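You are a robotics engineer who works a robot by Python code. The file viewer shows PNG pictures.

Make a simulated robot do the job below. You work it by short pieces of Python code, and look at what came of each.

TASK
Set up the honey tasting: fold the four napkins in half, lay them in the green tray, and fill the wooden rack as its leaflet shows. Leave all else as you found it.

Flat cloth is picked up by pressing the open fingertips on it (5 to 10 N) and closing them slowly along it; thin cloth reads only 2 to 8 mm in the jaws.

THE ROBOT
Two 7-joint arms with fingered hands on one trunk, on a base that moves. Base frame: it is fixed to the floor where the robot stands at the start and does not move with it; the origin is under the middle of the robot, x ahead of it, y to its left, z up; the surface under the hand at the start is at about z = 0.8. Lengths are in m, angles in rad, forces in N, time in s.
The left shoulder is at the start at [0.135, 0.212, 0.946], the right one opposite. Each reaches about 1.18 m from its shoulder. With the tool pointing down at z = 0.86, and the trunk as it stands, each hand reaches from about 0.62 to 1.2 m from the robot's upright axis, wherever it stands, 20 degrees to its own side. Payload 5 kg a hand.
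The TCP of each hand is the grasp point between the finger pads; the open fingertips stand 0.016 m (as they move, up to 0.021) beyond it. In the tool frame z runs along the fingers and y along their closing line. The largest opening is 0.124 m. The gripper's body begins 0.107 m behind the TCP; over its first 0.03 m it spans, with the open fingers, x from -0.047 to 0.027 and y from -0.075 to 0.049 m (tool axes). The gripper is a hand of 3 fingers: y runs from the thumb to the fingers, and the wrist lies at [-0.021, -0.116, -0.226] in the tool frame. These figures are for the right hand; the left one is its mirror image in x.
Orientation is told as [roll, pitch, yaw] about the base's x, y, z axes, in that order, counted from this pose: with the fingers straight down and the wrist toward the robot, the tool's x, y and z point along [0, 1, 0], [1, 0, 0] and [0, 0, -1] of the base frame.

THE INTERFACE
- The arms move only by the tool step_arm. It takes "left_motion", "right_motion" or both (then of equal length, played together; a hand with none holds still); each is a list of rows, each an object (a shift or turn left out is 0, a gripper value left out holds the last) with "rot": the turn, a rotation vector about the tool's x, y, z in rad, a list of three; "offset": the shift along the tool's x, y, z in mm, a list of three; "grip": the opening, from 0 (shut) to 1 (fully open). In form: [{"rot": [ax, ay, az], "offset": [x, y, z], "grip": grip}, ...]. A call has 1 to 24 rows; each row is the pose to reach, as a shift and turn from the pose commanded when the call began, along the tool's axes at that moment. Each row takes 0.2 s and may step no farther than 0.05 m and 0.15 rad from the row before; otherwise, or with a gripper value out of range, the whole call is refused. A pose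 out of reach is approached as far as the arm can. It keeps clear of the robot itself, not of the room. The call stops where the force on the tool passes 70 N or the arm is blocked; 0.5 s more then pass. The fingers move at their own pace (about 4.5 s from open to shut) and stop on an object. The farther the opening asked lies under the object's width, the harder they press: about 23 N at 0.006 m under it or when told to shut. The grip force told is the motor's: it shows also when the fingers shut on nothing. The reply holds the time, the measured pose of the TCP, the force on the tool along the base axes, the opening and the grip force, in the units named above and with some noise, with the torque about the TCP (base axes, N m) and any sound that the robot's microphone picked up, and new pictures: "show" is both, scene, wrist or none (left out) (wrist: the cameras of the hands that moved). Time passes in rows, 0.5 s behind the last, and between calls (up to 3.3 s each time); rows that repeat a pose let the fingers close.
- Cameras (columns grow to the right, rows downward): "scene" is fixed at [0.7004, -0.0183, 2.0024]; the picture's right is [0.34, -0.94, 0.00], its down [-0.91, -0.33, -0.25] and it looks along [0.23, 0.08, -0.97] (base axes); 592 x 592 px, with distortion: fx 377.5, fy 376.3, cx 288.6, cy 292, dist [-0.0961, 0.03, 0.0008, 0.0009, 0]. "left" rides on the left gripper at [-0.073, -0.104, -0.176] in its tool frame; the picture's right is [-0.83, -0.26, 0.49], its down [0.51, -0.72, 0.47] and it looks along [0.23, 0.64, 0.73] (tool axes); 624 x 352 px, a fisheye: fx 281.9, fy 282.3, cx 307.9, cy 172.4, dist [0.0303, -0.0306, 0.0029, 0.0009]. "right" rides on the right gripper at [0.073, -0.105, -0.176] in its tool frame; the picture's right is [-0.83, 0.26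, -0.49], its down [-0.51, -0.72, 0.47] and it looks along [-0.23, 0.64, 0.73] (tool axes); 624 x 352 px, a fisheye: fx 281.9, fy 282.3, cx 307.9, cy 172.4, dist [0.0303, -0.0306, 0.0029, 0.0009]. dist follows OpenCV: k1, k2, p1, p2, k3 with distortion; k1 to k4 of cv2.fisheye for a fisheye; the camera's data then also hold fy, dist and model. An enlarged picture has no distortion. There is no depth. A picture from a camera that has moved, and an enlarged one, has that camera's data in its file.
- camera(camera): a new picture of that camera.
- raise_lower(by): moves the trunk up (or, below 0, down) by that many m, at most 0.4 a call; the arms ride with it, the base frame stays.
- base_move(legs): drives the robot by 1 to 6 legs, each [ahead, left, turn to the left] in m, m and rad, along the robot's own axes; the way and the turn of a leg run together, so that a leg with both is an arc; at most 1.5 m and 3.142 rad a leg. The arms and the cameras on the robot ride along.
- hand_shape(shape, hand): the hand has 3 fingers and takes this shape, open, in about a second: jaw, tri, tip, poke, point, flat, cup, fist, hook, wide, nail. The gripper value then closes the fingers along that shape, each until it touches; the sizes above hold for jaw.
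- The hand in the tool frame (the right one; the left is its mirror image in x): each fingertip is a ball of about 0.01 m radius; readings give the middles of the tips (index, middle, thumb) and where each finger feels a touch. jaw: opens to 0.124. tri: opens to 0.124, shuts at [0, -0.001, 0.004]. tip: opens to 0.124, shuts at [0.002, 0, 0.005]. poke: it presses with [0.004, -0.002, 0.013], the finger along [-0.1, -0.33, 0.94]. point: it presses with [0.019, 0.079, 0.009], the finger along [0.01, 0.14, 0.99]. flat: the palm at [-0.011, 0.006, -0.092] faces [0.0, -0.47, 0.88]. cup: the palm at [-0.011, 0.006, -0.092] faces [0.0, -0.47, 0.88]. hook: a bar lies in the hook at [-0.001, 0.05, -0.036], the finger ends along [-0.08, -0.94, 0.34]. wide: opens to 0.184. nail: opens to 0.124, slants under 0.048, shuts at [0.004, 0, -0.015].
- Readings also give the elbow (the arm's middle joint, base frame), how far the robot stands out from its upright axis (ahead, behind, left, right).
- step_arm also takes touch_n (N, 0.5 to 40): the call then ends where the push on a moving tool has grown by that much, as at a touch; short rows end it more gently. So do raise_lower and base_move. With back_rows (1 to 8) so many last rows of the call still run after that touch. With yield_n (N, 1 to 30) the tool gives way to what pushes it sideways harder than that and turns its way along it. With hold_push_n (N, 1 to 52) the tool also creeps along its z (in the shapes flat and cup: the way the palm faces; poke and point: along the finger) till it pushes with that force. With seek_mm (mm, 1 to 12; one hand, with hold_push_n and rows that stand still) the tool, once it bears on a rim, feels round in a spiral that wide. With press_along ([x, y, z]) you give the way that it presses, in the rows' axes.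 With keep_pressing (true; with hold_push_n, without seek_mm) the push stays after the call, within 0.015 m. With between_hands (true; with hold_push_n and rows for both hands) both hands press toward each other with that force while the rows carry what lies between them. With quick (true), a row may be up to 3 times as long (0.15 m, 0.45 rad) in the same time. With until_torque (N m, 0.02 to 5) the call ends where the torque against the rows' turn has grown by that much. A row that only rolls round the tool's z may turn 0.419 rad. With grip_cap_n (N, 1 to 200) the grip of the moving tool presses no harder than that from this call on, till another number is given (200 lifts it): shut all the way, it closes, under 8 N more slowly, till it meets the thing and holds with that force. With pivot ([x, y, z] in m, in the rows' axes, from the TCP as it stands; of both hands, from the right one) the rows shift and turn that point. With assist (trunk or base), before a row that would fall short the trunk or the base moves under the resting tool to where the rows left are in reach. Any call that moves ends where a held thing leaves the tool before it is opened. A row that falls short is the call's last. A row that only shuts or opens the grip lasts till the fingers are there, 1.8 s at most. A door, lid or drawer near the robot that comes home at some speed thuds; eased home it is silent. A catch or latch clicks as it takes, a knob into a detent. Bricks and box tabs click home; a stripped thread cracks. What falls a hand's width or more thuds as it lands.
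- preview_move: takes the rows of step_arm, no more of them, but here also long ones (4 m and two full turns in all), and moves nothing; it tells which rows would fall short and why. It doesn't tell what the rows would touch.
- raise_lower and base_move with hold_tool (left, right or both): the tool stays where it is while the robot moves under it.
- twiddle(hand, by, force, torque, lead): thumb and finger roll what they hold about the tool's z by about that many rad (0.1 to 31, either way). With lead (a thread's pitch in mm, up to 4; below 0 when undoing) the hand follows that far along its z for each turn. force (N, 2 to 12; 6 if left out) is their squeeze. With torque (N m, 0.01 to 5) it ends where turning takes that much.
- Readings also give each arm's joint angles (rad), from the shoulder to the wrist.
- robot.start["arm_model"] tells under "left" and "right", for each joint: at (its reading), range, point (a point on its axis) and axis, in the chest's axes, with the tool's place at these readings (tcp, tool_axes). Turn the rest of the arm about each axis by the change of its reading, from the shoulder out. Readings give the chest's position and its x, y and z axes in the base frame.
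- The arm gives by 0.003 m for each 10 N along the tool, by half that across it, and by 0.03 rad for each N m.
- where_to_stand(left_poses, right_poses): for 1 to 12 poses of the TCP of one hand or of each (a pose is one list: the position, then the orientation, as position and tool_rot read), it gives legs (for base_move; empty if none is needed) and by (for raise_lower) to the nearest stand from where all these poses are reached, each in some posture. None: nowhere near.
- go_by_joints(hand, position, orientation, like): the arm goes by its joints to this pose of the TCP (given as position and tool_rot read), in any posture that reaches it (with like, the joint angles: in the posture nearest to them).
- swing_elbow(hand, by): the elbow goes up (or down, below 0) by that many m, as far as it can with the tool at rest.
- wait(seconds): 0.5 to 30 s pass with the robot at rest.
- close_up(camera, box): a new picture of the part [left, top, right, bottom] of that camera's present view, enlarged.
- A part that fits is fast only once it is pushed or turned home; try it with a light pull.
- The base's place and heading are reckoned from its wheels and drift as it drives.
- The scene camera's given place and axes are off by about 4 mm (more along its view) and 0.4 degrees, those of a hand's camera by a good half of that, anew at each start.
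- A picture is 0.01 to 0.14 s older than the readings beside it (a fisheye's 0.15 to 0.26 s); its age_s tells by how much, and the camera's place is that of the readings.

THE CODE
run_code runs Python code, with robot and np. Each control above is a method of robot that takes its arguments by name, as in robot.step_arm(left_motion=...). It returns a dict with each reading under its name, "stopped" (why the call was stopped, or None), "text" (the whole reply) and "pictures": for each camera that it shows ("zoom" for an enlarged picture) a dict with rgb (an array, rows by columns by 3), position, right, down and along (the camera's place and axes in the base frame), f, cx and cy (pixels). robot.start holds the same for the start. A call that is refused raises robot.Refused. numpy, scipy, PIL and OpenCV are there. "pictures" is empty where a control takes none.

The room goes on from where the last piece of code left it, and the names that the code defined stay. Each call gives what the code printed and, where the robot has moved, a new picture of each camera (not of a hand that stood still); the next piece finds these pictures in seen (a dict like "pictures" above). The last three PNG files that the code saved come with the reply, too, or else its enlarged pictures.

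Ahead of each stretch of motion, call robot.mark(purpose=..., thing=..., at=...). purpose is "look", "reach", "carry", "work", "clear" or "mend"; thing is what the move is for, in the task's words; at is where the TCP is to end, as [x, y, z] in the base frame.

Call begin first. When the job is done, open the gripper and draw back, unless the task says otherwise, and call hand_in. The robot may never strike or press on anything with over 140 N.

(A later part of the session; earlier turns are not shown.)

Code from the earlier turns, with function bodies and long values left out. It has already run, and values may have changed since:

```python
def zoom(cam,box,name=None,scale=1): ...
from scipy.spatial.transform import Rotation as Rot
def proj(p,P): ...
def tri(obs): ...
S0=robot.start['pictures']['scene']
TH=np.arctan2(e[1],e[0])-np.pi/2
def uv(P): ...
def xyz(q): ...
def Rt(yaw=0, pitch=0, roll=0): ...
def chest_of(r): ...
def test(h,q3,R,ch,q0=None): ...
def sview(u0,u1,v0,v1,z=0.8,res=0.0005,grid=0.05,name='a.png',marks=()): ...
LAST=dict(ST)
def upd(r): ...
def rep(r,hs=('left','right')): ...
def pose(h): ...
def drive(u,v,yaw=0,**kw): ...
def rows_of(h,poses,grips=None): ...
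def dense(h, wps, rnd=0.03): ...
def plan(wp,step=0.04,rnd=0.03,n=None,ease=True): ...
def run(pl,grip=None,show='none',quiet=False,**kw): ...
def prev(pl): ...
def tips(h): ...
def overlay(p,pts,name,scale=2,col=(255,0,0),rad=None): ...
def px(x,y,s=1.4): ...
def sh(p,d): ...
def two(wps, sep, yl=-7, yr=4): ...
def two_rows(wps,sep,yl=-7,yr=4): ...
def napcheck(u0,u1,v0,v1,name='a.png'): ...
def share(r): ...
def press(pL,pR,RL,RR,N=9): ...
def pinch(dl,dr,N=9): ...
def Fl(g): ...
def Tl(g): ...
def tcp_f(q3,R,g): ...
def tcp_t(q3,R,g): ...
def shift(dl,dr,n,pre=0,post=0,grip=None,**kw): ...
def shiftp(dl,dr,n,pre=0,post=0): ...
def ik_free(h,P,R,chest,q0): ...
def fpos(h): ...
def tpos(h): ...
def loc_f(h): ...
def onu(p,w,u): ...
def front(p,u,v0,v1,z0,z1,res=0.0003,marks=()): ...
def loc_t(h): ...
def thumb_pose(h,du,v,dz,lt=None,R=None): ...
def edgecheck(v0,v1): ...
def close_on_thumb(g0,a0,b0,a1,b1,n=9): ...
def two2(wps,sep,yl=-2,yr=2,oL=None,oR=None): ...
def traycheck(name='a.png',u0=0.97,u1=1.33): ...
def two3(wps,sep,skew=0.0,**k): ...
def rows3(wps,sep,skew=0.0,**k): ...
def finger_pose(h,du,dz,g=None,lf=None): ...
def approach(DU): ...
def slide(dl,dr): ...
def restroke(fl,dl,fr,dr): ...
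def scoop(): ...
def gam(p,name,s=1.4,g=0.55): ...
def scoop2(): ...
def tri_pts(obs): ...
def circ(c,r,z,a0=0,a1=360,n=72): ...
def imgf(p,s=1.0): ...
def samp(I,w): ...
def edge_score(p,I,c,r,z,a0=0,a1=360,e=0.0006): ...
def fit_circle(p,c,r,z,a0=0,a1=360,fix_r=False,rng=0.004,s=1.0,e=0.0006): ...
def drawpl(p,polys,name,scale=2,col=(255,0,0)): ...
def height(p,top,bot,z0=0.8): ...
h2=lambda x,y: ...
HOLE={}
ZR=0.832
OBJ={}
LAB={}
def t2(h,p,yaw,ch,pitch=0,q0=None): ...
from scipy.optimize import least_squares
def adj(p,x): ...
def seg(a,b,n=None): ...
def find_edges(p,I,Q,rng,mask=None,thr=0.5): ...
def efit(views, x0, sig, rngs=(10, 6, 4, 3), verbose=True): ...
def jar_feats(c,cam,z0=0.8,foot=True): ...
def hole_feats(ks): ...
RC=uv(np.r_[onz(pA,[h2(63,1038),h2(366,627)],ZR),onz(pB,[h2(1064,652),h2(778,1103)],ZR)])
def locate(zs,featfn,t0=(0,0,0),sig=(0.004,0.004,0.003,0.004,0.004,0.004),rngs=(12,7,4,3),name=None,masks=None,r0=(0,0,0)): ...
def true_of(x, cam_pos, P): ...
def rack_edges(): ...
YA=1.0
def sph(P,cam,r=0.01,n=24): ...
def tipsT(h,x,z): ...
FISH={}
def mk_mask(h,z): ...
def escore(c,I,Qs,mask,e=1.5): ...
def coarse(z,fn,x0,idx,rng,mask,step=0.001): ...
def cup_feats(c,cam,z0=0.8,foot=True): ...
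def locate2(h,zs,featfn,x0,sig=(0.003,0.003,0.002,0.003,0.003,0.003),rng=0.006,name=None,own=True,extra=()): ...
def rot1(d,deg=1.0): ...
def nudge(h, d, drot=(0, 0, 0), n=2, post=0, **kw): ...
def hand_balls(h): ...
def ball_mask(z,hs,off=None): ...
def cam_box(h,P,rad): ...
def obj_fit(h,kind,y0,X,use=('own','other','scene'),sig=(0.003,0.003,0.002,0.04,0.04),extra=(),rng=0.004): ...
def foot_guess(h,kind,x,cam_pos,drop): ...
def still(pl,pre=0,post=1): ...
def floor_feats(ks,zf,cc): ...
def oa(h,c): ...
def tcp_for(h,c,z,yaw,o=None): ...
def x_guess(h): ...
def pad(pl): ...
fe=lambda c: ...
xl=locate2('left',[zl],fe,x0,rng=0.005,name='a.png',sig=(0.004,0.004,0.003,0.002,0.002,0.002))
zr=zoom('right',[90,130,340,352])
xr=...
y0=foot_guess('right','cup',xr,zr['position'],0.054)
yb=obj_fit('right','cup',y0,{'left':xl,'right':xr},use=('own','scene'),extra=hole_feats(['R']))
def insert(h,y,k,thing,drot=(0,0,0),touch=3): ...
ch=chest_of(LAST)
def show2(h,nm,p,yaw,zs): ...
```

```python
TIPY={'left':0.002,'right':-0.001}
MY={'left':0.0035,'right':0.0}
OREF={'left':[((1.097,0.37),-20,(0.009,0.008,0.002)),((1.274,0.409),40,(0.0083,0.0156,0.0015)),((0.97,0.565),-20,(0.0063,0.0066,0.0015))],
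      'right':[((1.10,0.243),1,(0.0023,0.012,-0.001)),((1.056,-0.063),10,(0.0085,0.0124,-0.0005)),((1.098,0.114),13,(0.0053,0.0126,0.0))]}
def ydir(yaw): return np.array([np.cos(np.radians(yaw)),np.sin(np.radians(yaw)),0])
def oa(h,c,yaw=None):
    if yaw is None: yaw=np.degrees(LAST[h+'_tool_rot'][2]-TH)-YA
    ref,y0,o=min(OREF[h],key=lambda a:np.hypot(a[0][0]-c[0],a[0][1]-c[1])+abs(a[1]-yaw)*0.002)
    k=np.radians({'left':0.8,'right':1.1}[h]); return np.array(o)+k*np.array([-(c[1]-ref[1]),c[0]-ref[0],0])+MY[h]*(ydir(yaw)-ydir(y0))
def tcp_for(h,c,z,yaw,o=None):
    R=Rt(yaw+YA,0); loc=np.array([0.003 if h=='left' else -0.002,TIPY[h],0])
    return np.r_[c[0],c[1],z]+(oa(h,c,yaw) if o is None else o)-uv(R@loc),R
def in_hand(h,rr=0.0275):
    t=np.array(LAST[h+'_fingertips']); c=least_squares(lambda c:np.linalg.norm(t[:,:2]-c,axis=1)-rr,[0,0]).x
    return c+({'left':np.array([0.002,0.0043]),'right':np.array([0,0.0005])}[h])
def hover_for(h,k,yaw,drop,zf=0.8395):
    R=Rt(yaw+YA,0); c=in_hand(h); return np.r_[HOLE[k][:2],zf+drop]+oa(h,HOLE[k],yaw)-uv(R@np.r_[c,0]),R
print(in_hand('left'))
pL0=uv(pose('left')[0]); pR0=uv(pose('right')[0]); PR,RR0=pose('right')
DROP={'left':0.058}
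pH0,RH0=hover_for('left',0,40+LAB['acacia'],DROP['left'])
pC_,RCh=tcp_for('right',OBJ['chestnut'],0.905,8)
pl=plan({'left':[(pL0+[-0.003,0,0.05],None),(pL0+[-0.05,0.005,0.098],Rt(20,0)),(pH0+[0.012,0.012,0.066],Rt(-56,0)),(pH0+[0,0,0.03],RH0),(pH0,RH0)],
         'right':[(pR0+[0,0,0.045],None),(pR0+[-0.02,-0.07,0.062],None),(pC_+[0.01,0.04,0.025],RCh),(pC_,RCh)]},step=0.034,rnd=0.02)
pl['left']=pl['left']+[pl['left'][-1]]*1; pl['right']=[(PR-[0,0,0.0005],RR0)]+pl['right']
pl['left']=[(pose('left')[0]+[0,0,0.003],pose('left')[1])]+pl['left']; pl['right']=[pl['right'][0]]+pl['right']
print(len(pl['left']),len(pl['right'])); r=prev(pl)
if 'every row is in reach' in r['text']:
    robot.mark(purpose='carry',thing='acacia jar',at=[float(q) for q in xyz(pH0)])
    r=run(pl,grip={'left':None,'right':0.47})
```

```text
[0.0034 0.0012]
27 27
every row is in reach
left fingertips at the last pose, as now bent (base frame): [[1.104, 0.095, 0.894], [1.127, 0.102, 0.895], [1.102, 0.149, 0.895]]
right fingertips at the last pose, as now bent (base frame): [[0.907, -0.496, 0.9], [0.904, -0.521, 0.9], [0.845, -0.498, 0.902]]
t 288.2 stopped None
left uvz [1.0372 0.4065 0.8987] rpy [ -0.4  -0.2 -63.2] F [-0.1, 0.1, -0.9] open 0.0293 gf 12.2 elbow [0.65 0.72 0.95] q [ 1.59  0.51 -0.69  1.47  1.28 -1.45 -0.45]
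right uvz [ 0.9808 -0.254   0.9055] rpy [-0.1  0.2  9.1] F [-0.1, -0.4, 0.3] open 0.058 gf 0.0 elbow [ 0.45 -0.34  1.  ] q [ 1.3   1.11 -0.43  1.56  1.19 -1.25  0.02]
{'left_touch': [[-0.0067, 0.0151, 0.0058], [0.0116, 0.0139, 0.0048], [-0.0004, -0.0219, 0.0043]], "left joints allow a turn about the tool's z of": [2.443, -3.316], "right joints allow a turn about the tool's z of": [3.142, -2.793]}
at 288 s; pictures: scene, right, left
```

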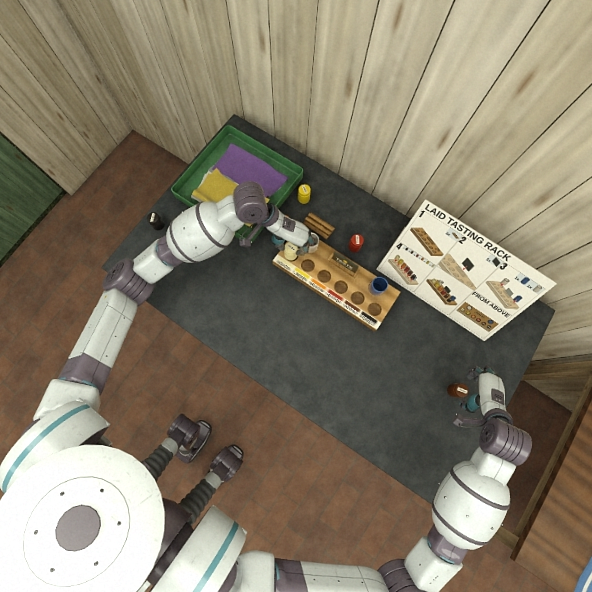

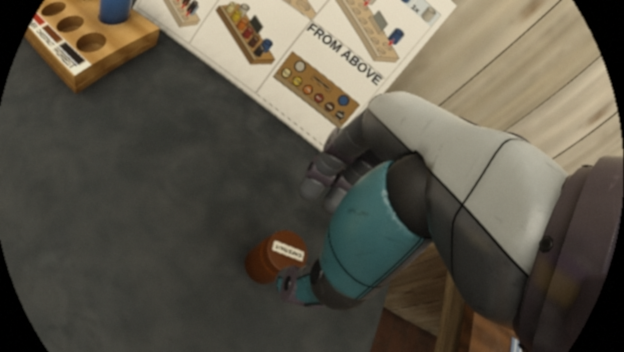

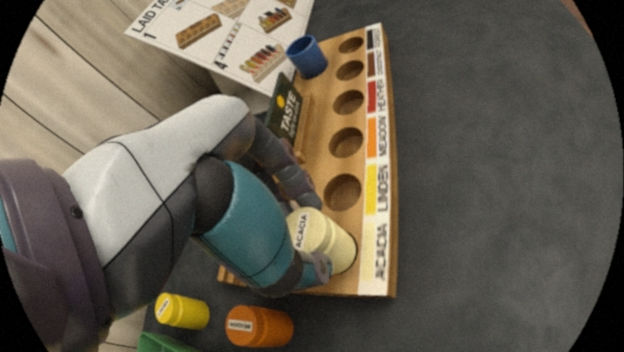

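```python
def xg(h):
    x=x_guess(h); return x
def x_guess(h):
    P=uv(pose(h)[0]); o=oa(h,P[:2]); return np.r_[-o+({'left':[0.002,0.0,0.001],'right':[0.001,0.001,0.001]}[h]),np.radians({'left':[0.2,0.5,-0.5],'right':[0.35,0.25,-1.15]}[h])]
zl=zoom('left',[230,60,420,340])
xl=locate2('left',zl,lambda c:hole_feats([1,2,3,4,5])+jar_feats(OBJ['meadow'],c)+[seg(RC[0],RC[0]+[0.06,0,0])],x_guess('left'),name='a.png')
zr=zoom('right',[60,40,330,310])
xr=locate2('right',zr,lambda c:jar_feats(OBJ['chestnut'],c,0.802)+hole_feats([4,5])+rack_edges()[2:],x_guess('right'),name='b.png',sig=(0.003,0.003,0.002,0.002,0.002,0.002))
y0=foot_guess('left','jar',xl,zl['position'],0.058); print(y0)
yj=obj_fit('left','jar',y0,{'left':xl,'right':xr},use=('own','scene'),extra=hole_feats([0]))
print('to go mm',np.round((np.r_[HOLE[0][:2],ZR]-yj[:3])*1000,1))
```

```text
n 273 median px 0.40 inl 0.95
left dt [-6.5 -6.  -1.3] dr [ 0.26  0.47 -0.43] arm-scene at tcp [8.4 6.  2.5]
n 175 median px 0.20 inl 1.00
right dt [-10.9  -7.7   2. ] dr [ 0.31  0.06 -0.94] arm-scene at tcp [12.   8.6 -1.6]
[1.0292 0.4025 0.8382 0.     0.    ]
n 154 median px 0.82 inl 0.57
foot mm [1031.7  403.3  840.1] lean deg [-0.7 -0.6]
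to go mm [ 2.2 -1.9 -8.1]
at 288 s; pictures: a.png, b.png, c.png
```

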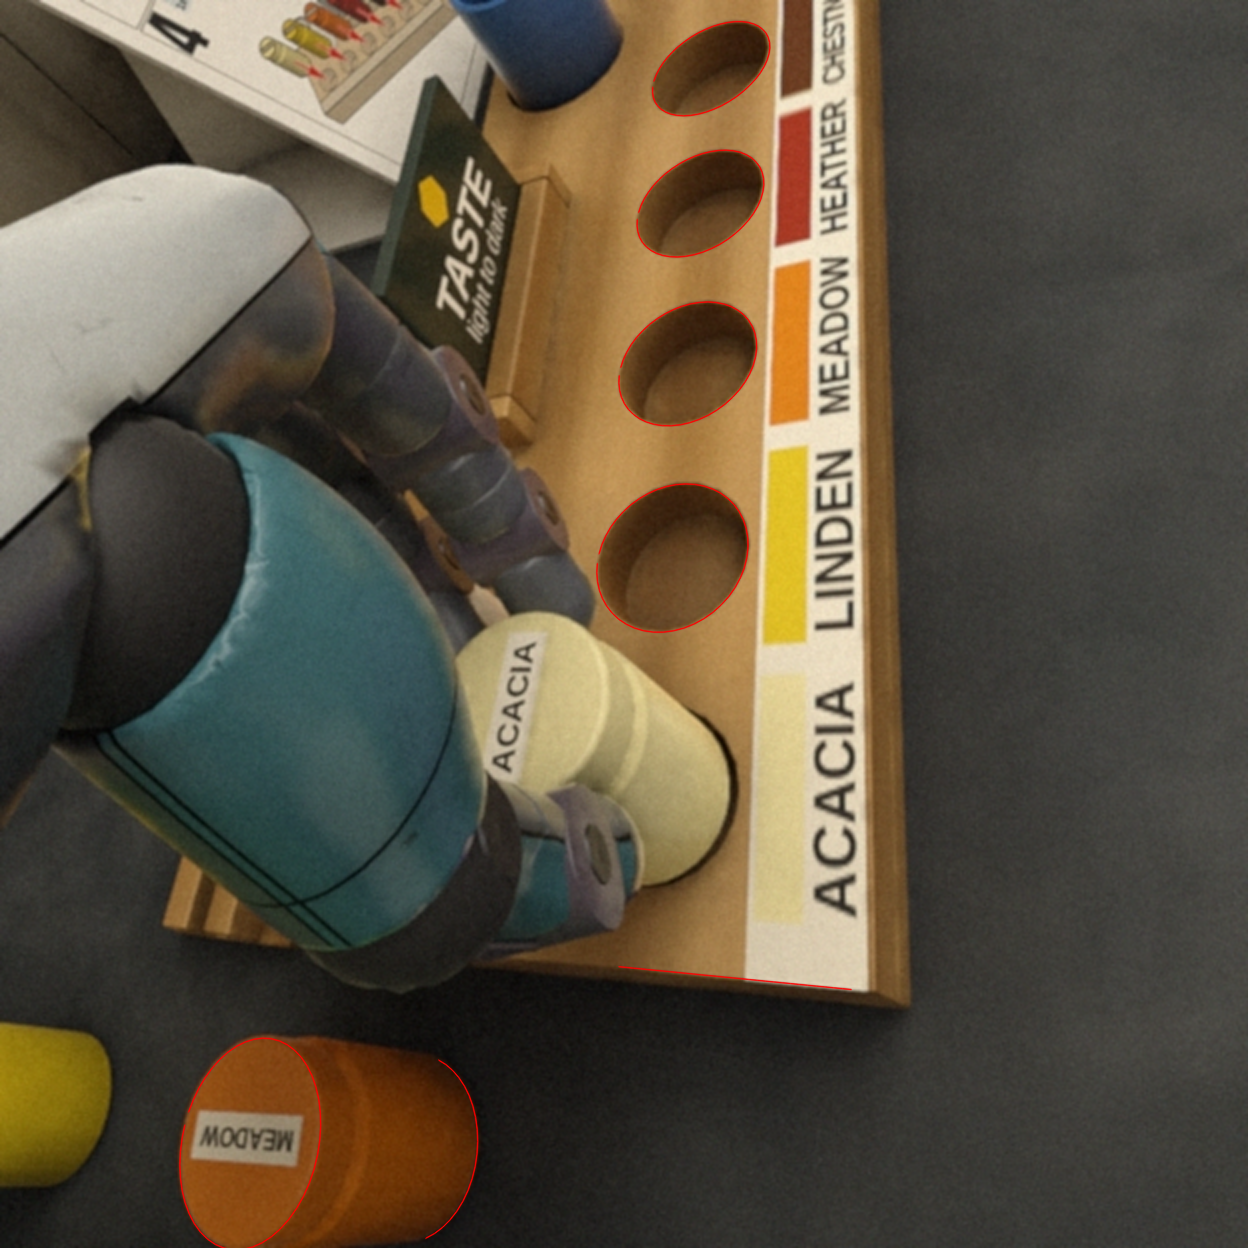

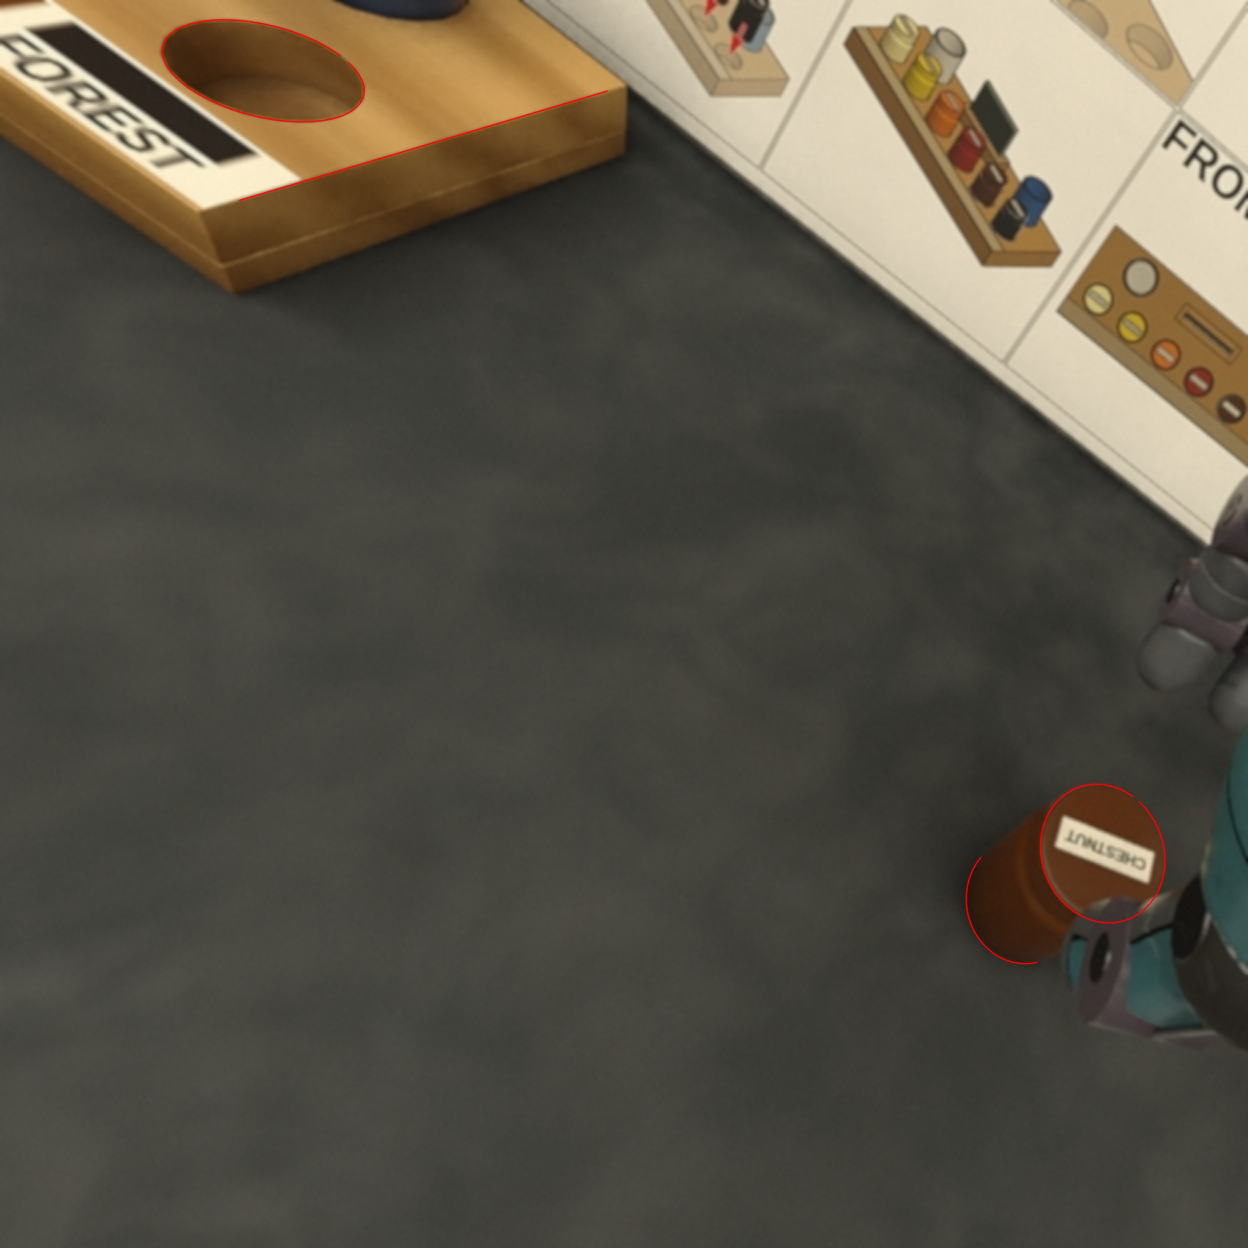

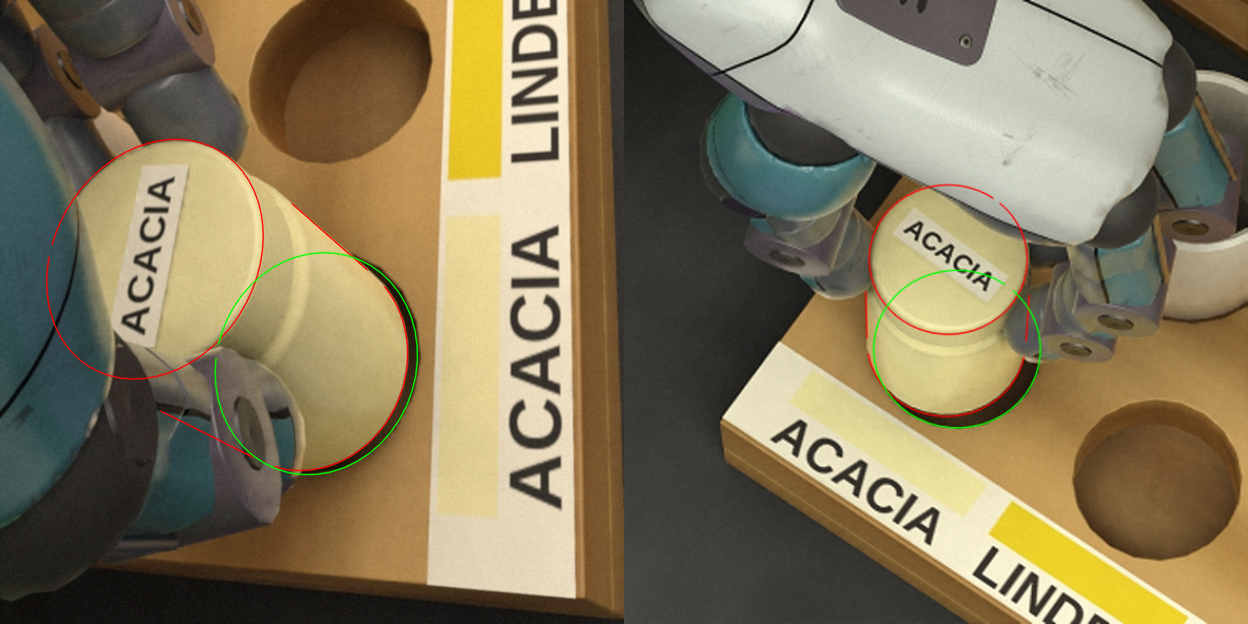

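```python
def insert(h,y,k,thing,drot=(0,0,0),touch=3):
    P,R=pose(h); d=np.r_[HOLE[k][:2]-y[:2],0]; need=y[2]-0.814; gap=y[2]-0.835
    R2=Rot.from_rotvec(xyz(np.radians(drot))).as_matrix()@R
    robot.mark(purpose='carry',thing=thing,at=[float(a) for a in P+xyz(d)-[0,0,need]])
    zs=[max(gap*0.3,0),max(gap*0.8,0.001)]
    while zs[-1]<need+0.005: zs.append(zs[-1]+0.005)
    r=run({h:[(P+xyz(d)-[0,0,a],R2) for a in zs]},touch_n=touch)
    print('sank %.1f of %.1f mm'%((P[2]-pose(h)[0][2])*1000,need*1000)); return r
OREF['left'].append(((1.034,0.401),-64,(0.0084,0.006,0.0025))); OREF['right'].append(((0.967,-0.266),8,(0.012,0.0086,-0.001)))
r=insert('left',yj,0,'acacia jar')
z=zoom('left',[270,170,400,300],'a.png',1.3); w=proj(S0,xyz([1.05,0.39,0.85]))[0]; z=zoom('scene',[int(w[0]-30),int(w[1]-30),int(w[0]+30),int(w[1]+30)],'b.png',1.3)
```

```text
t 289.9 stopped stopped in row 6 (left hand): the force on the tool changed by as much as was asked; the commanded pose now lies on the row's line, as far along as the tool got
left uvz [1.0393 0.4041 0.8845] rpy [  0.1  -0.1 -63.1] F [0.0, -0.3, -1.0] open 0.0293 gf 12.2 elbow [0.65 0.72 0.94] q [ 1.57  0.51 -0.7   1.47  1.26 -1.43 -0.46]
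{'left_touch': [[-0.006, 0.0155, 0.0065], [0.0109, 0.0137, 0.0055], [0.0002, -0.0222, 0.0039]], "left joints allow a turn about the tool's z of": [2.443, -3.316], 'stopped in row 6 (left hand)': "the force on the tool changed by as much as was asked; the commanded pose now lies on the row's line, as far along as the tool got"}
sank 14.2 of 26.1 mm
at 290 s; pictures: scene, left, a.png, b.png
```

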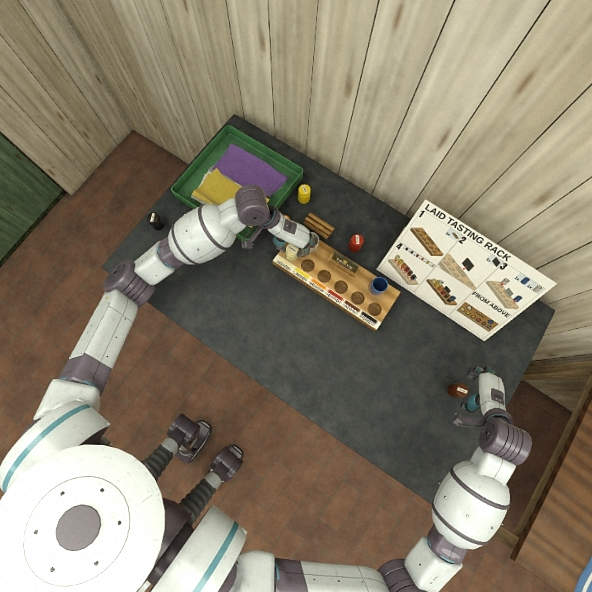

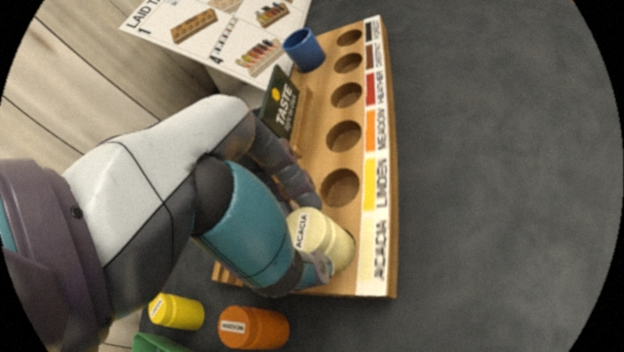

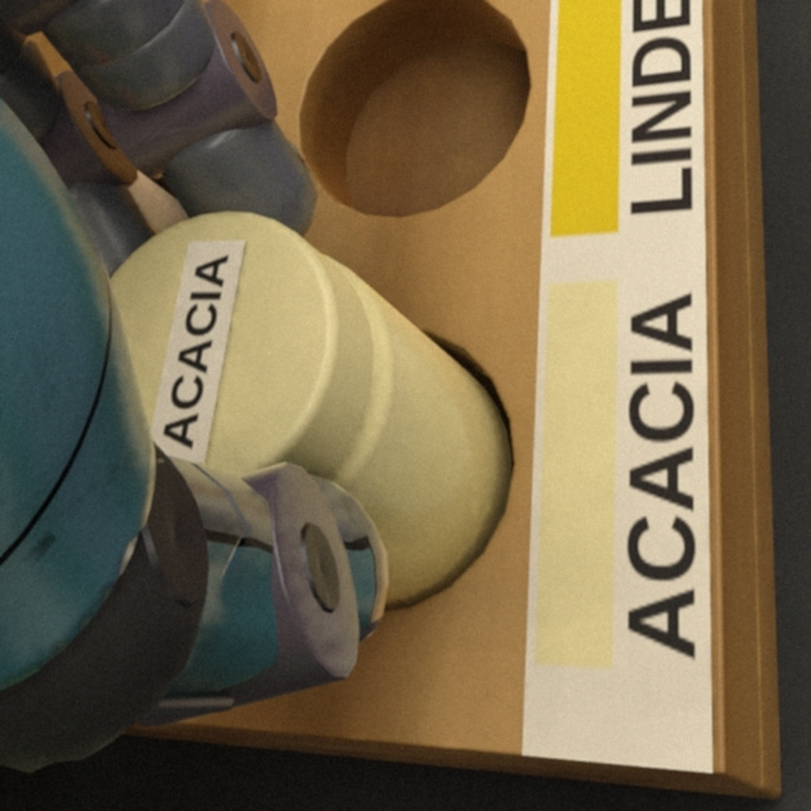

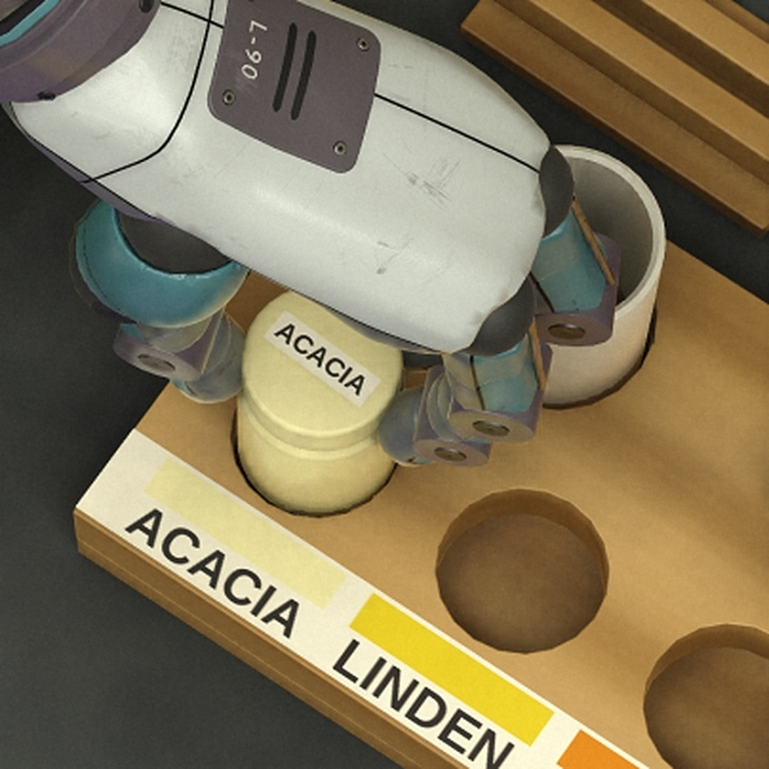

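```python
print(uv(tips('left'))-oa('left',HOLE[0]))
f=dict(FISH['right']); Pt,R=pose('right'); f['position']=Pt+R@np.array([0.073,-0.1045,-0.176])
for k in('right','down','along'): f[k]=R@f['loc_'+k]
print(proj(f,xyz([1.06,0.39,0.88])))
try:
    z=zoom('right',[20,0,70,30],'a.png',2)
except Exception as e: print(e)
z=zoom('left',[260,130,340,215],'b.png',1.5)
```

```text
[[1.0327 0.3746 0.877 ]
 [1.0542 0.387  0.8787]
 [1.0165 0.4258 0.8779]]
[[ 35.6337 -48.5702]]
at 290 s; pictures: a.png, b.png
```

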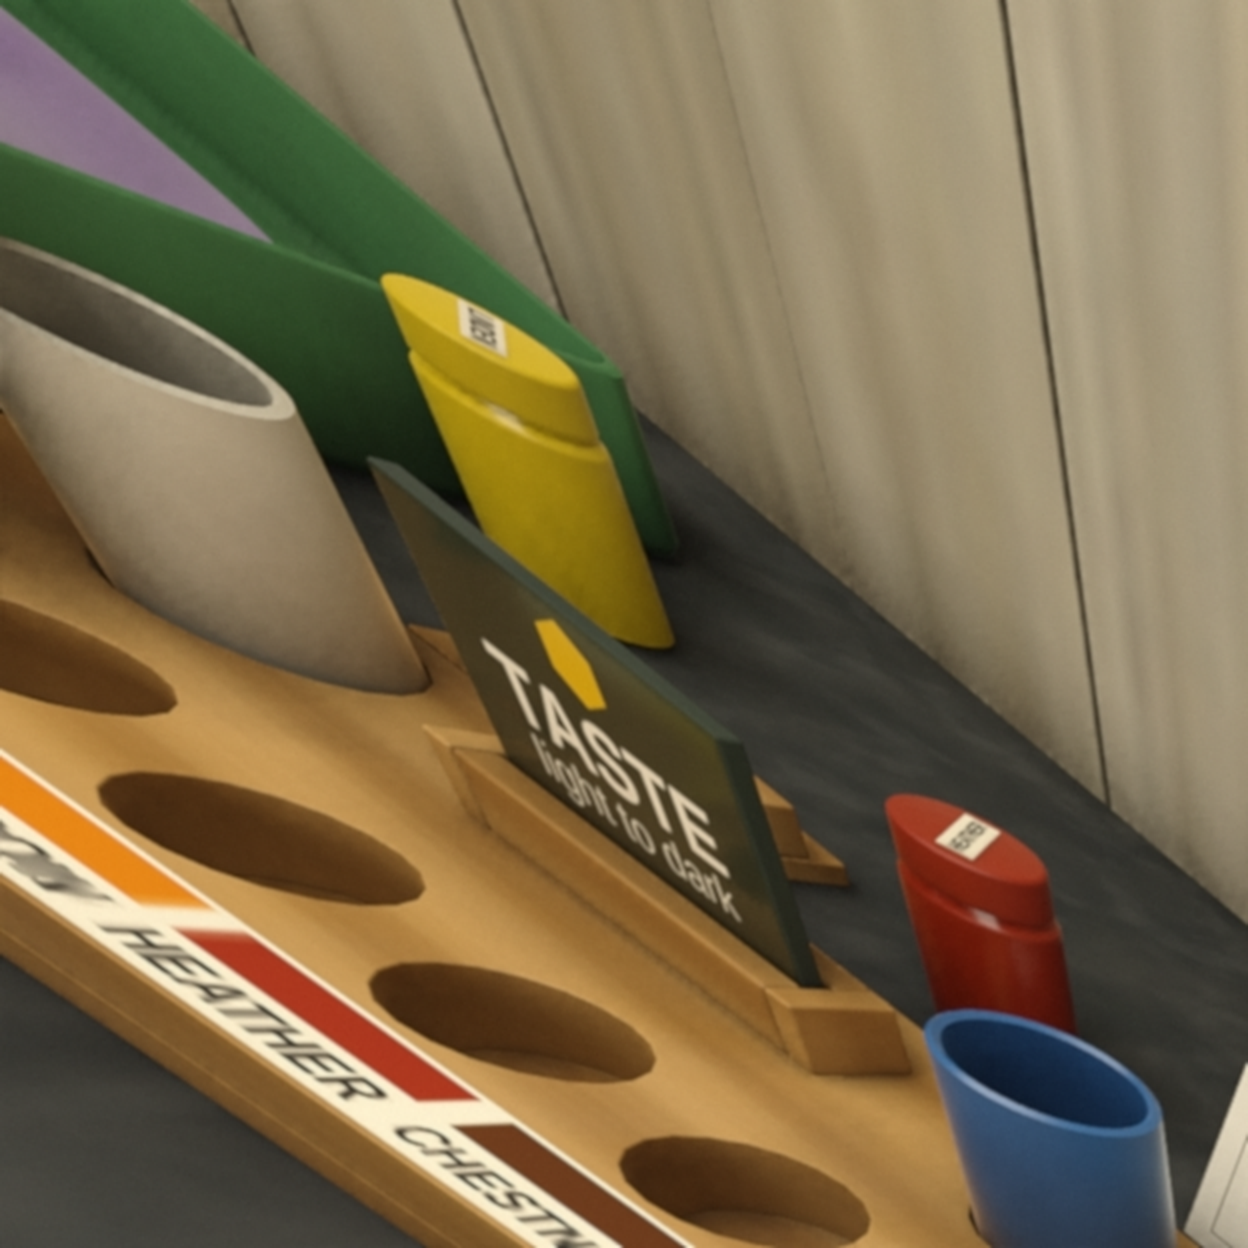

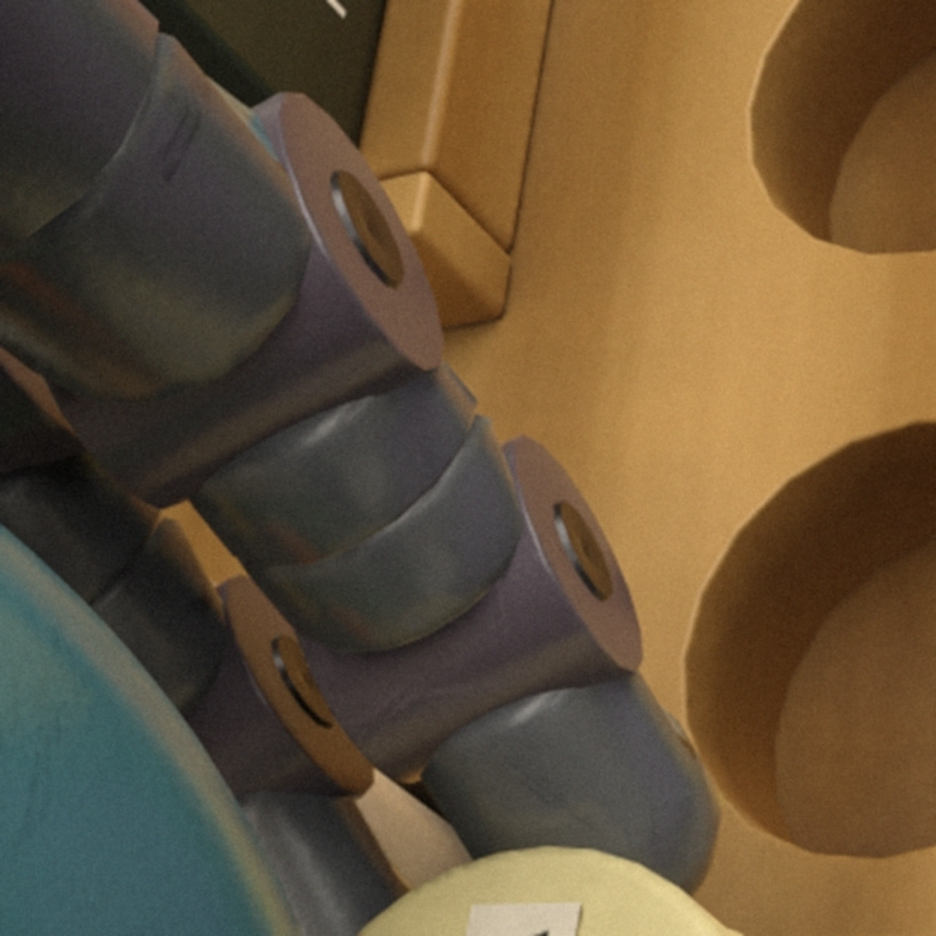

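```python
zk=z
zs_=zoom('scene',[int(w[0]-30),int(w[1]-30),int(w[0]+30),int(w[1]+30)])
zl=zoom('left',[230,60,420,340]); xl=locate2('left',zl,lambda c:hole_feats([1,2,3,4,5])+jar_feats(OBJ['meadow'],c)+[seg(RC[0],RC[0]+[0.06,0,0])],xl,rng=0.002)
hs_=lambda x,y,s:((x+0.5)/s-0.5,(y+0.5)/s-0.5)
P,R=pose('left'); Pt=true_of(xl,zl['position'],uv(P)); RT=np.array([uv(R[:,i]) for i in range(3)]).T
KN={}
for nm,a,b in[('dip',(583,550),(449,454)),('pip',(368,228),(488,428))]:
    X,e=tri([(adj(zk,xl),hs_(*a,1.5)),(zs_,hs_(*b,1.3))]); KN[nm]=RT.T@(uv(X)-Pt); print(nm,np.round(uv(X),4),np.round(e,4),'tool',np.round(KN[nm],4))
print(LAST['left_fingertips'], 'tcp',Pt)
def clr(yaw,dz,dopen,c,rc,ztop):
    RT=np.array([uv(Rt(yaw)[:,i]) for i in range(3)]).T; best=9
    J=np.r_[HOLE[0][:2],Pt[2]+dz]-RT@np.r_[in_hand('left'),0]
    for x0 in(-0.008,0.0155):
        tip=np.array([x0+0.002,0.026+dopen,0.005]); k=np.array([x0+0.002,KN['dip'][1]+dopen*0.7,KN['dip'][2]])
        for t in np.linspace(0,1,8):
            for xx in ((0,) if t<0.6 else (-0.003,0.003)):
                q=J+RT@(tip+(k-tip)*t+[xx,0,0]); dr=np.hypot(*(q[:2]-c[:2]))-rc; d=np.hypot(max(dr,0),max(q[2]-ztop,0))-0.0095; best=min(best,d)
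    return best*1000
for yaw in(-64,-70,-76,-82): print(yaw,[round(clr(yaw,dz,do,HOLE['L'],0.025,0.881),1) for dz,do in((0,0),(-0.012,0),(-0.012,0.004))])
```

```text
n 250 median px 0.37 inl 0.95
left dt [-6.4 -5.8 -0.8] dr [ 0.27  0.41 -0.35] arm-scene at tcp [8.  5.7 1.8]
dip [1.0303 0.3599 0.8925] [0.0002 0.0002] tool [-0.0182  0.034  -0.0098]
pip [1.0315 0.3507 0.9229] [0.0002 0.0002] tool [-0.0213  0.0428 -0.0402]
[[-0.0091, 0.0218, 0.005], [0.0157, 0.0205, 0.0034], [-0.0004, -0.0312, 0.004]] tcp [1.0313 0.3985 0.8827]
-64 [np.float64(4.0), np.float64(0.4), np.float64(-1.4)]
-70 [np.float64(5.2), np.float64(2.2), np.float64(0.9)]
-76 [np.float64(7.1), np.float64(4.6), np.float64(3.8)]
-82 [np.float64(9.4), np.float64(7.6), np.float64(7.2)]
at 290 s; pictures: 449_zoom.png, 450_zoom.png
```

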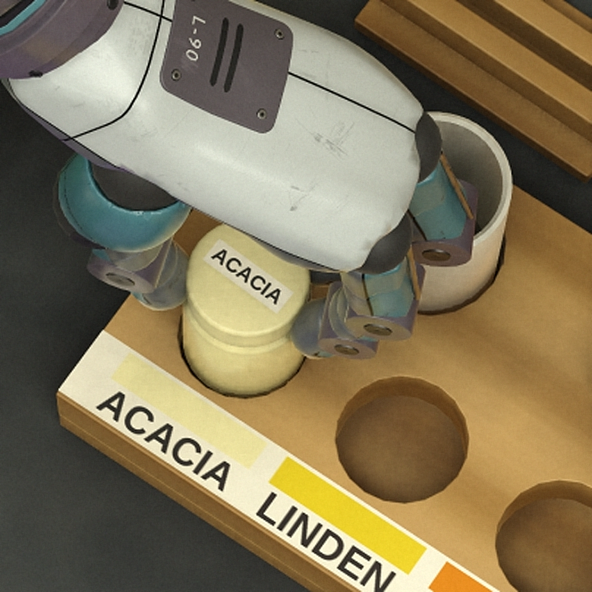

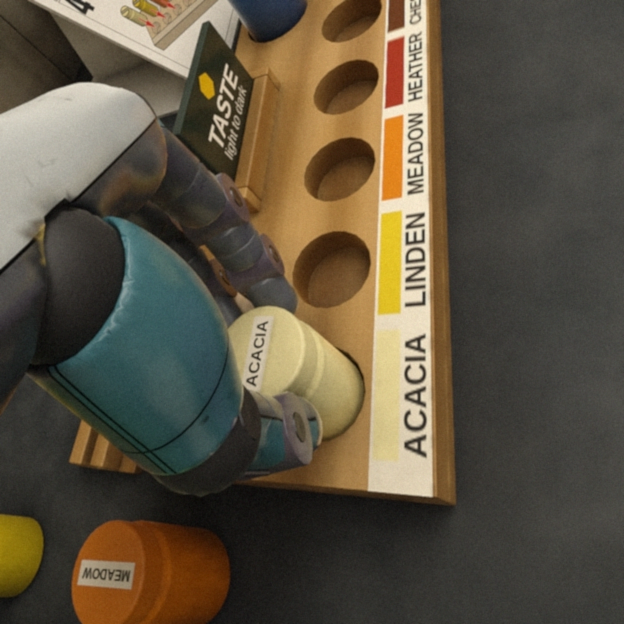

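```python
zt=zoom('left',[270,170,400,300])
X,e=tri([(adj(zt,xl),hs_(322,566,1.3)),(zs_,hs_(152,361,1.3))]); KN['th']=RT.T@(uv(X)-Pt); print(np.round(KN['th'],4),e, in_hand('left'))
def clr2(h,k,yaw,occ,dopen=0.004,ztcp=0.871):
    RT=np.array([uv(Rt(yaw)[:,i]) for i in range(3)]).T; s=1 if h=='left' else -1
    J=np.r_[HOLE[k][:2],ztcp]; pts=[]
    for x0 in(-0.0095,0.014):
        tip=np.array([s*x0,0.025+dopen,0.005]); kn=np.array([s*x0,0.033+dopen*0.7,-0.010]); pp=np.array([s*x0,0.042+dopen*0.4,-0.040])
        for t in np.linspace(0,1,6):
            for xx in ((0,) if t<0.6 else (-0.003,0.003)): pts.append((tip+(kn-tip)*t+[xx,0,0],0.0095))
            pts.append((kn+(pp-kn)*t,0.011))
    tip=np.array([-0.0015*s,-0.028-dopen,0.004]); kn=np.array([-0.0015*s,KN['th'][1]-0.001-dopen*0.7,KN['th'][2]])
    for t in np.linspace(0,1,6):
        for xx in ((0,) if t<0.6 else (-0.003,0.003)): pts.append((tip+(kn-tip)*t+[xx,0,0],0.010+0.002*t))
    Q=np.array([J+RT@p for p,r in pts]); rr=np.array([r for p,r in pts]); out=[]
    for o in occ:
        if o=='card':
            d=np.linalg.norm(np.stack([np.maximum(np.abs(Q[:,0]-1.097)-0.004,0),np.maximum(np.abs(Q[:,1]-0.241)-0.044,0),np.maximum(Q[:,2]-0.903,0)],-1),axis=1)
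        else:
            rc,zt_=(0.026,0.881) if o in('L','R') else (0.0215,0.876)
            d=np.hypot(np.maximum(np.hypot(*(Q[:,:2]-HOLE[o][:2]).T)-rc,0),np.maximum(Q[:,2]-zt_,0))
        out.append((d-rr).min())
    return min(out)*1000
ys=list(range(-90,61,10)); print('yaw      ',' '.join('%5d'%y for y in ys))
for h,k,occ in[('left',0,['L']),('right',4,['R','card']),('left',2,['L','card',0,4]),('left',1,['L','card',0,2]),('right',3,['R','card',2,4]),('left',5,['R',4])]:
    print('%5s %d  '%(h,k),' '.join('%5.1f'%clr2(h,k,y,occ) for y in ys))
```

```text
[-0.0091 -0.0405 -0.0209] [np.float64(0.0006183251005294608), np.float64(0.0006183251005293245)] [0.004  0.0008]
yaw         -90   -80   -70   -60   -50   -40   -30   -20   -10     0    10    20    30    40    50    60
 left 0    10.5   4.6  -0.5  -3.7  -4.8  -4.0  -0.9  -2.7  -3.4  -2.1   0.8   5.4  11.2  17.1  23.2  29.4
right 4    15.0   9.0   3.6  -0.5  -2.7  -3.5  -1.9  -2.3  -4.6  -4.6  -2.9   1.1   6.6  12.6  18.9  21.9
 left 2    32.1  26.2  20.2  14.6  10.0   6.5   4.4   3.5   3.9   5.7   4.7   5.0   6.6  11.0  17.4  23.1
 left 1    -5.1  -4.0  -3.3  -2.1   1.3   6.2   6.8   1.3  -2.8  -4.5  -4.7  -2.4  -1.8  -3.4  -2.7  -4.8
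right 3    -5.1  -4.5  -4.6  -4.8  -2.6   1.8   6.4   4.8   4.5   5.5   3.7   3.3   4.1   6.3   1.4  -2.1
 left 5    -5.2  -4.1  -1.7   2.9   8.8  12.8   6.8   1.3  -2.8  -4.6  -4.7  -2.4  -1.8  -3.5  -2.8  -4.8
at 290 s; pictures: 451_zoom.png
```

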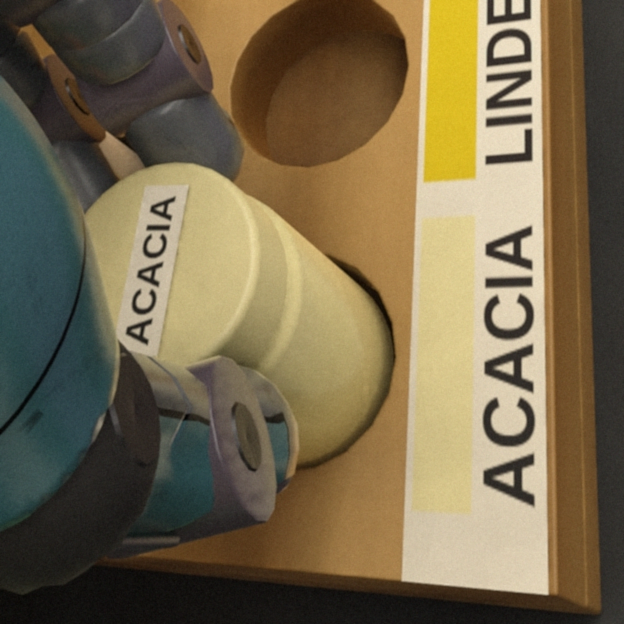

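```python
P,R=pose('left'); J=P+R@np.r_[in_hand('left')-[0.002,0.0043],0]
ps=[]
for a,dz in[(-3,0.001),(-6.5,0.003),(-10,0.006),(-11,0.010),(-11,0.014),(-11,0.018)]:
    Q=Rot.from_euler('z',np.radians(a)).as_matrix(); ps.append((J+Q@(P-J)-[0,0,dz],Q@R))
r=run({'left':ps},touch_n=4); print('sank',P[2]-pose('left')[0][2])
z=zoom('left',[270,170,400,300],'a.png',1.3); z=zoom('scene',[int(w[0]-30),int(w[1]-30),int(w[0]+30),int(w[1]+30)],'b.png',1.3)
```

```text
t 291.8 stopped stopped in row 6 (left hand): the force on the tool changed by as much as was asked; the commanded pose now lies on the row's line, as far along as the tool got
left uvz [1.0389 0.4049 0.8725] rpy [ -0.2  -0.3 -74.1] F [0.5, 0.1, 0.3] open 0.0296 gf 12.3 elbow [0.66 0.71 0.94] q [ 1.59  0.48 -0.7   1.38  1.36 -1.48 -0.68]
{'left_touch': [[-0.0069, 0.0148, 0.0056], [0.0112, 0.0144, 0.0056], [-0.0001, -0.0231, 0.0041]], "left joints allow a turn about the tool's z of": [2.269, -3.491], 'stopped in row 6 (left hand)': "the force on the tool changed by as much as was asked; the commanded pose now lies on the row's line, as far along as the tool got"}
sank 0.0119999999999999
at 292 s; pictures: scene, left, a.png, b.png
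```

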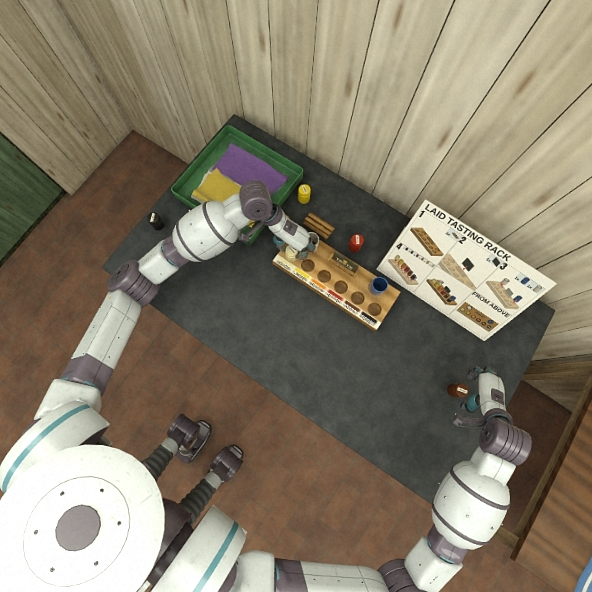

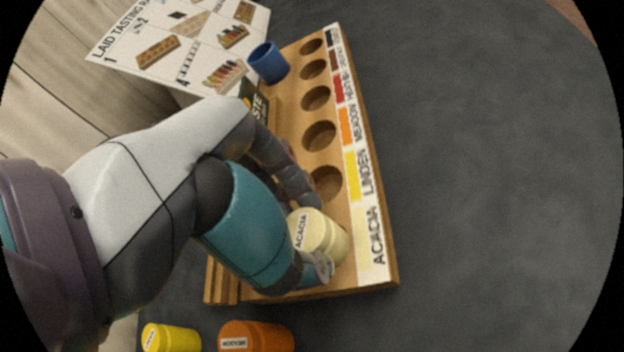

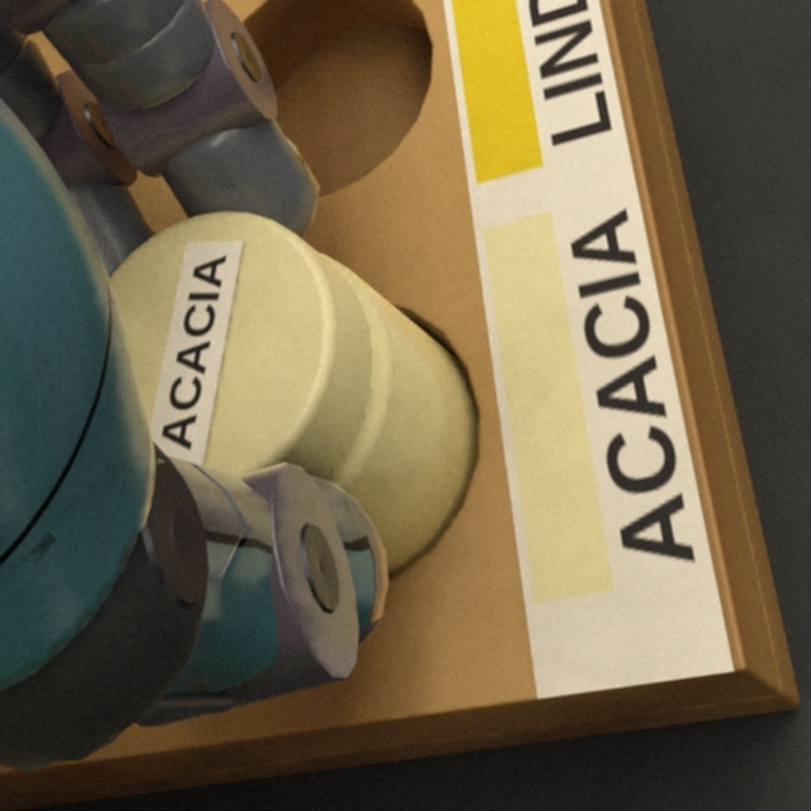

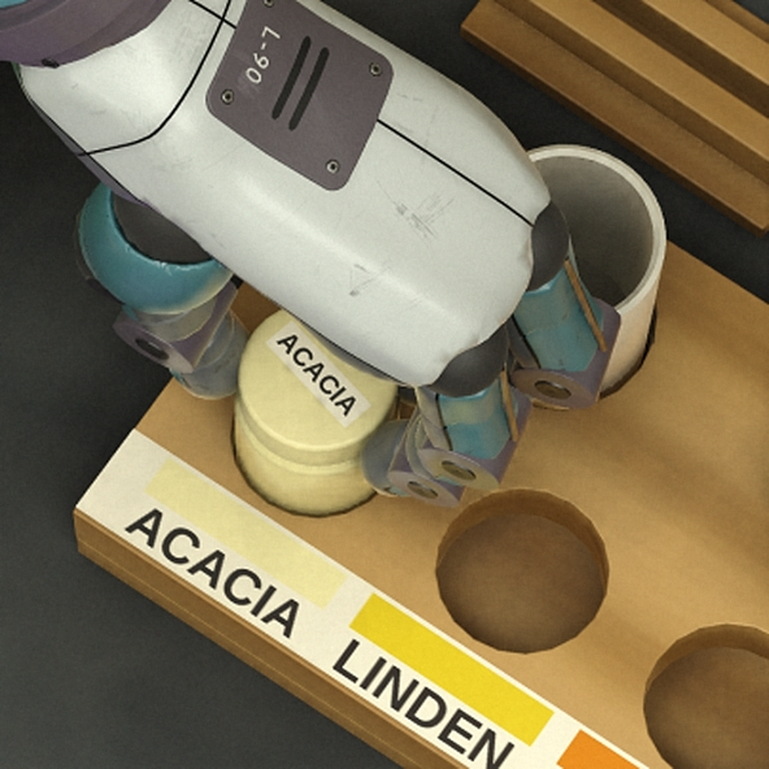

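```python
def release_rows(h,k=3):
    P,R=pose(h); return [(P,R)]*(k-1)+[(P+[0,0,0.002],R)]
pL0=uv(pose('left')[0])
YM=26
pM,RM=tcp_for('left',OBJ['meadow'],0.902,YM)
pC_,RCh=tcp_for('right',OBJ['chestnut'],0.8605,47)
a=plan({'left':[(pL0+[0,0,0.035],None),(pL0+[0.012,0.014,0.052],Rt(-62,0)),(pM+[-0.008,-0.008,0.02],Rt(YM-6,0)),(pM,RM)]},step=0.036,rnd=0.015)['left']
a=release_rows('left')+a+[a[-1]]
b=plan({'right':[(pC_+[0,0,0.024],RCh),(pC_,RCh)]},step=0.03,rnd=0.01)['right']
pl=pad({'left':a,'right':b}); n=len(pl['left']); print(n,len(b))
print(np.round([uv(p[0])[2] for p in b],3),np.round([uv(p[0])[2] for p in a],3))
r=prev(pl)
if 'every row is in reach' in r['text']:
    robot.mark(purpose='reach',thing='chestnut jar and meadow jar',at=[float(q) for q in xyz(pC_)])
    r=run(pl,grip={'left':[0.325]*7+[0.46]*(n-7),'right':[None]*(len(b)+1)+[0.0]*(n-len(b)-1)})
    print(LAST['right_fingertips'])
```

```text
25 11
[0.905 0.903 0.9   0.897 0.895 0.892 0.889 0.887 0.884 0.87  0.86 ] [0.872 0.872 0.874 0.884 0.903 0.915 0.923 0.924 0.924 0.924 0.924 0.924 0.924 0.924 0.924 0.924 0.924 0.924 0.924 0.924 0.924 0.92  0.91  0.904 0.904]
every row is in reach
left fingertips at the last pose, as now bent (base frame): [[1.23, 0.177, 0.899], [1.224, 0.202, 0.9], [1.176, 0.176, 0.9]]
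right fingertips at the last pose, as now bent (base frame): [[0.904, -0.475, 0.855], [0.918, -0.496, 0.855], [0.843, -0.525, 0.857]]
t 298.1 stopped None
left uvz [1.1166 0.4937 0.9038] rpy [ 0.1  0.  27.1] F [-0.1, 0.0, -0.1] open 0.0539 gf 0.1 elbow [0.67 0.69 0.95] q [ 1.62  0.44 -0.75  1.47  0.39 -1.71  0.98]
right uvz [ 0.9772 -0.256   0.8598] rpy [-0.1 -0.1 48.1] F [-0.7, 0.0, 1.3] open 0.0316 gf 12.3 elbow [ 0.49 -0.31  0.98] q [ 1.35  1.01 -0.42  1.28  1.54 -1.41 -0.85]
{'right_touch': [[0.0055, 0.0183, 0.0049], [-0.012, 0.017, 0.0047], [-0.0007, -0.0188, 0.005]], "left joints allow a turn about the tool's z of": [2.443, -1.92], "right joints allow a turn about the tool's z of": [3.665, -2.094]}
[[0.0074, 0.0252, 0.0049], [-0.0159, 0.024, 0.005], [0.0002, -0.0272, 0.0032]]
at 298 s; pictures: scene, right, left
```

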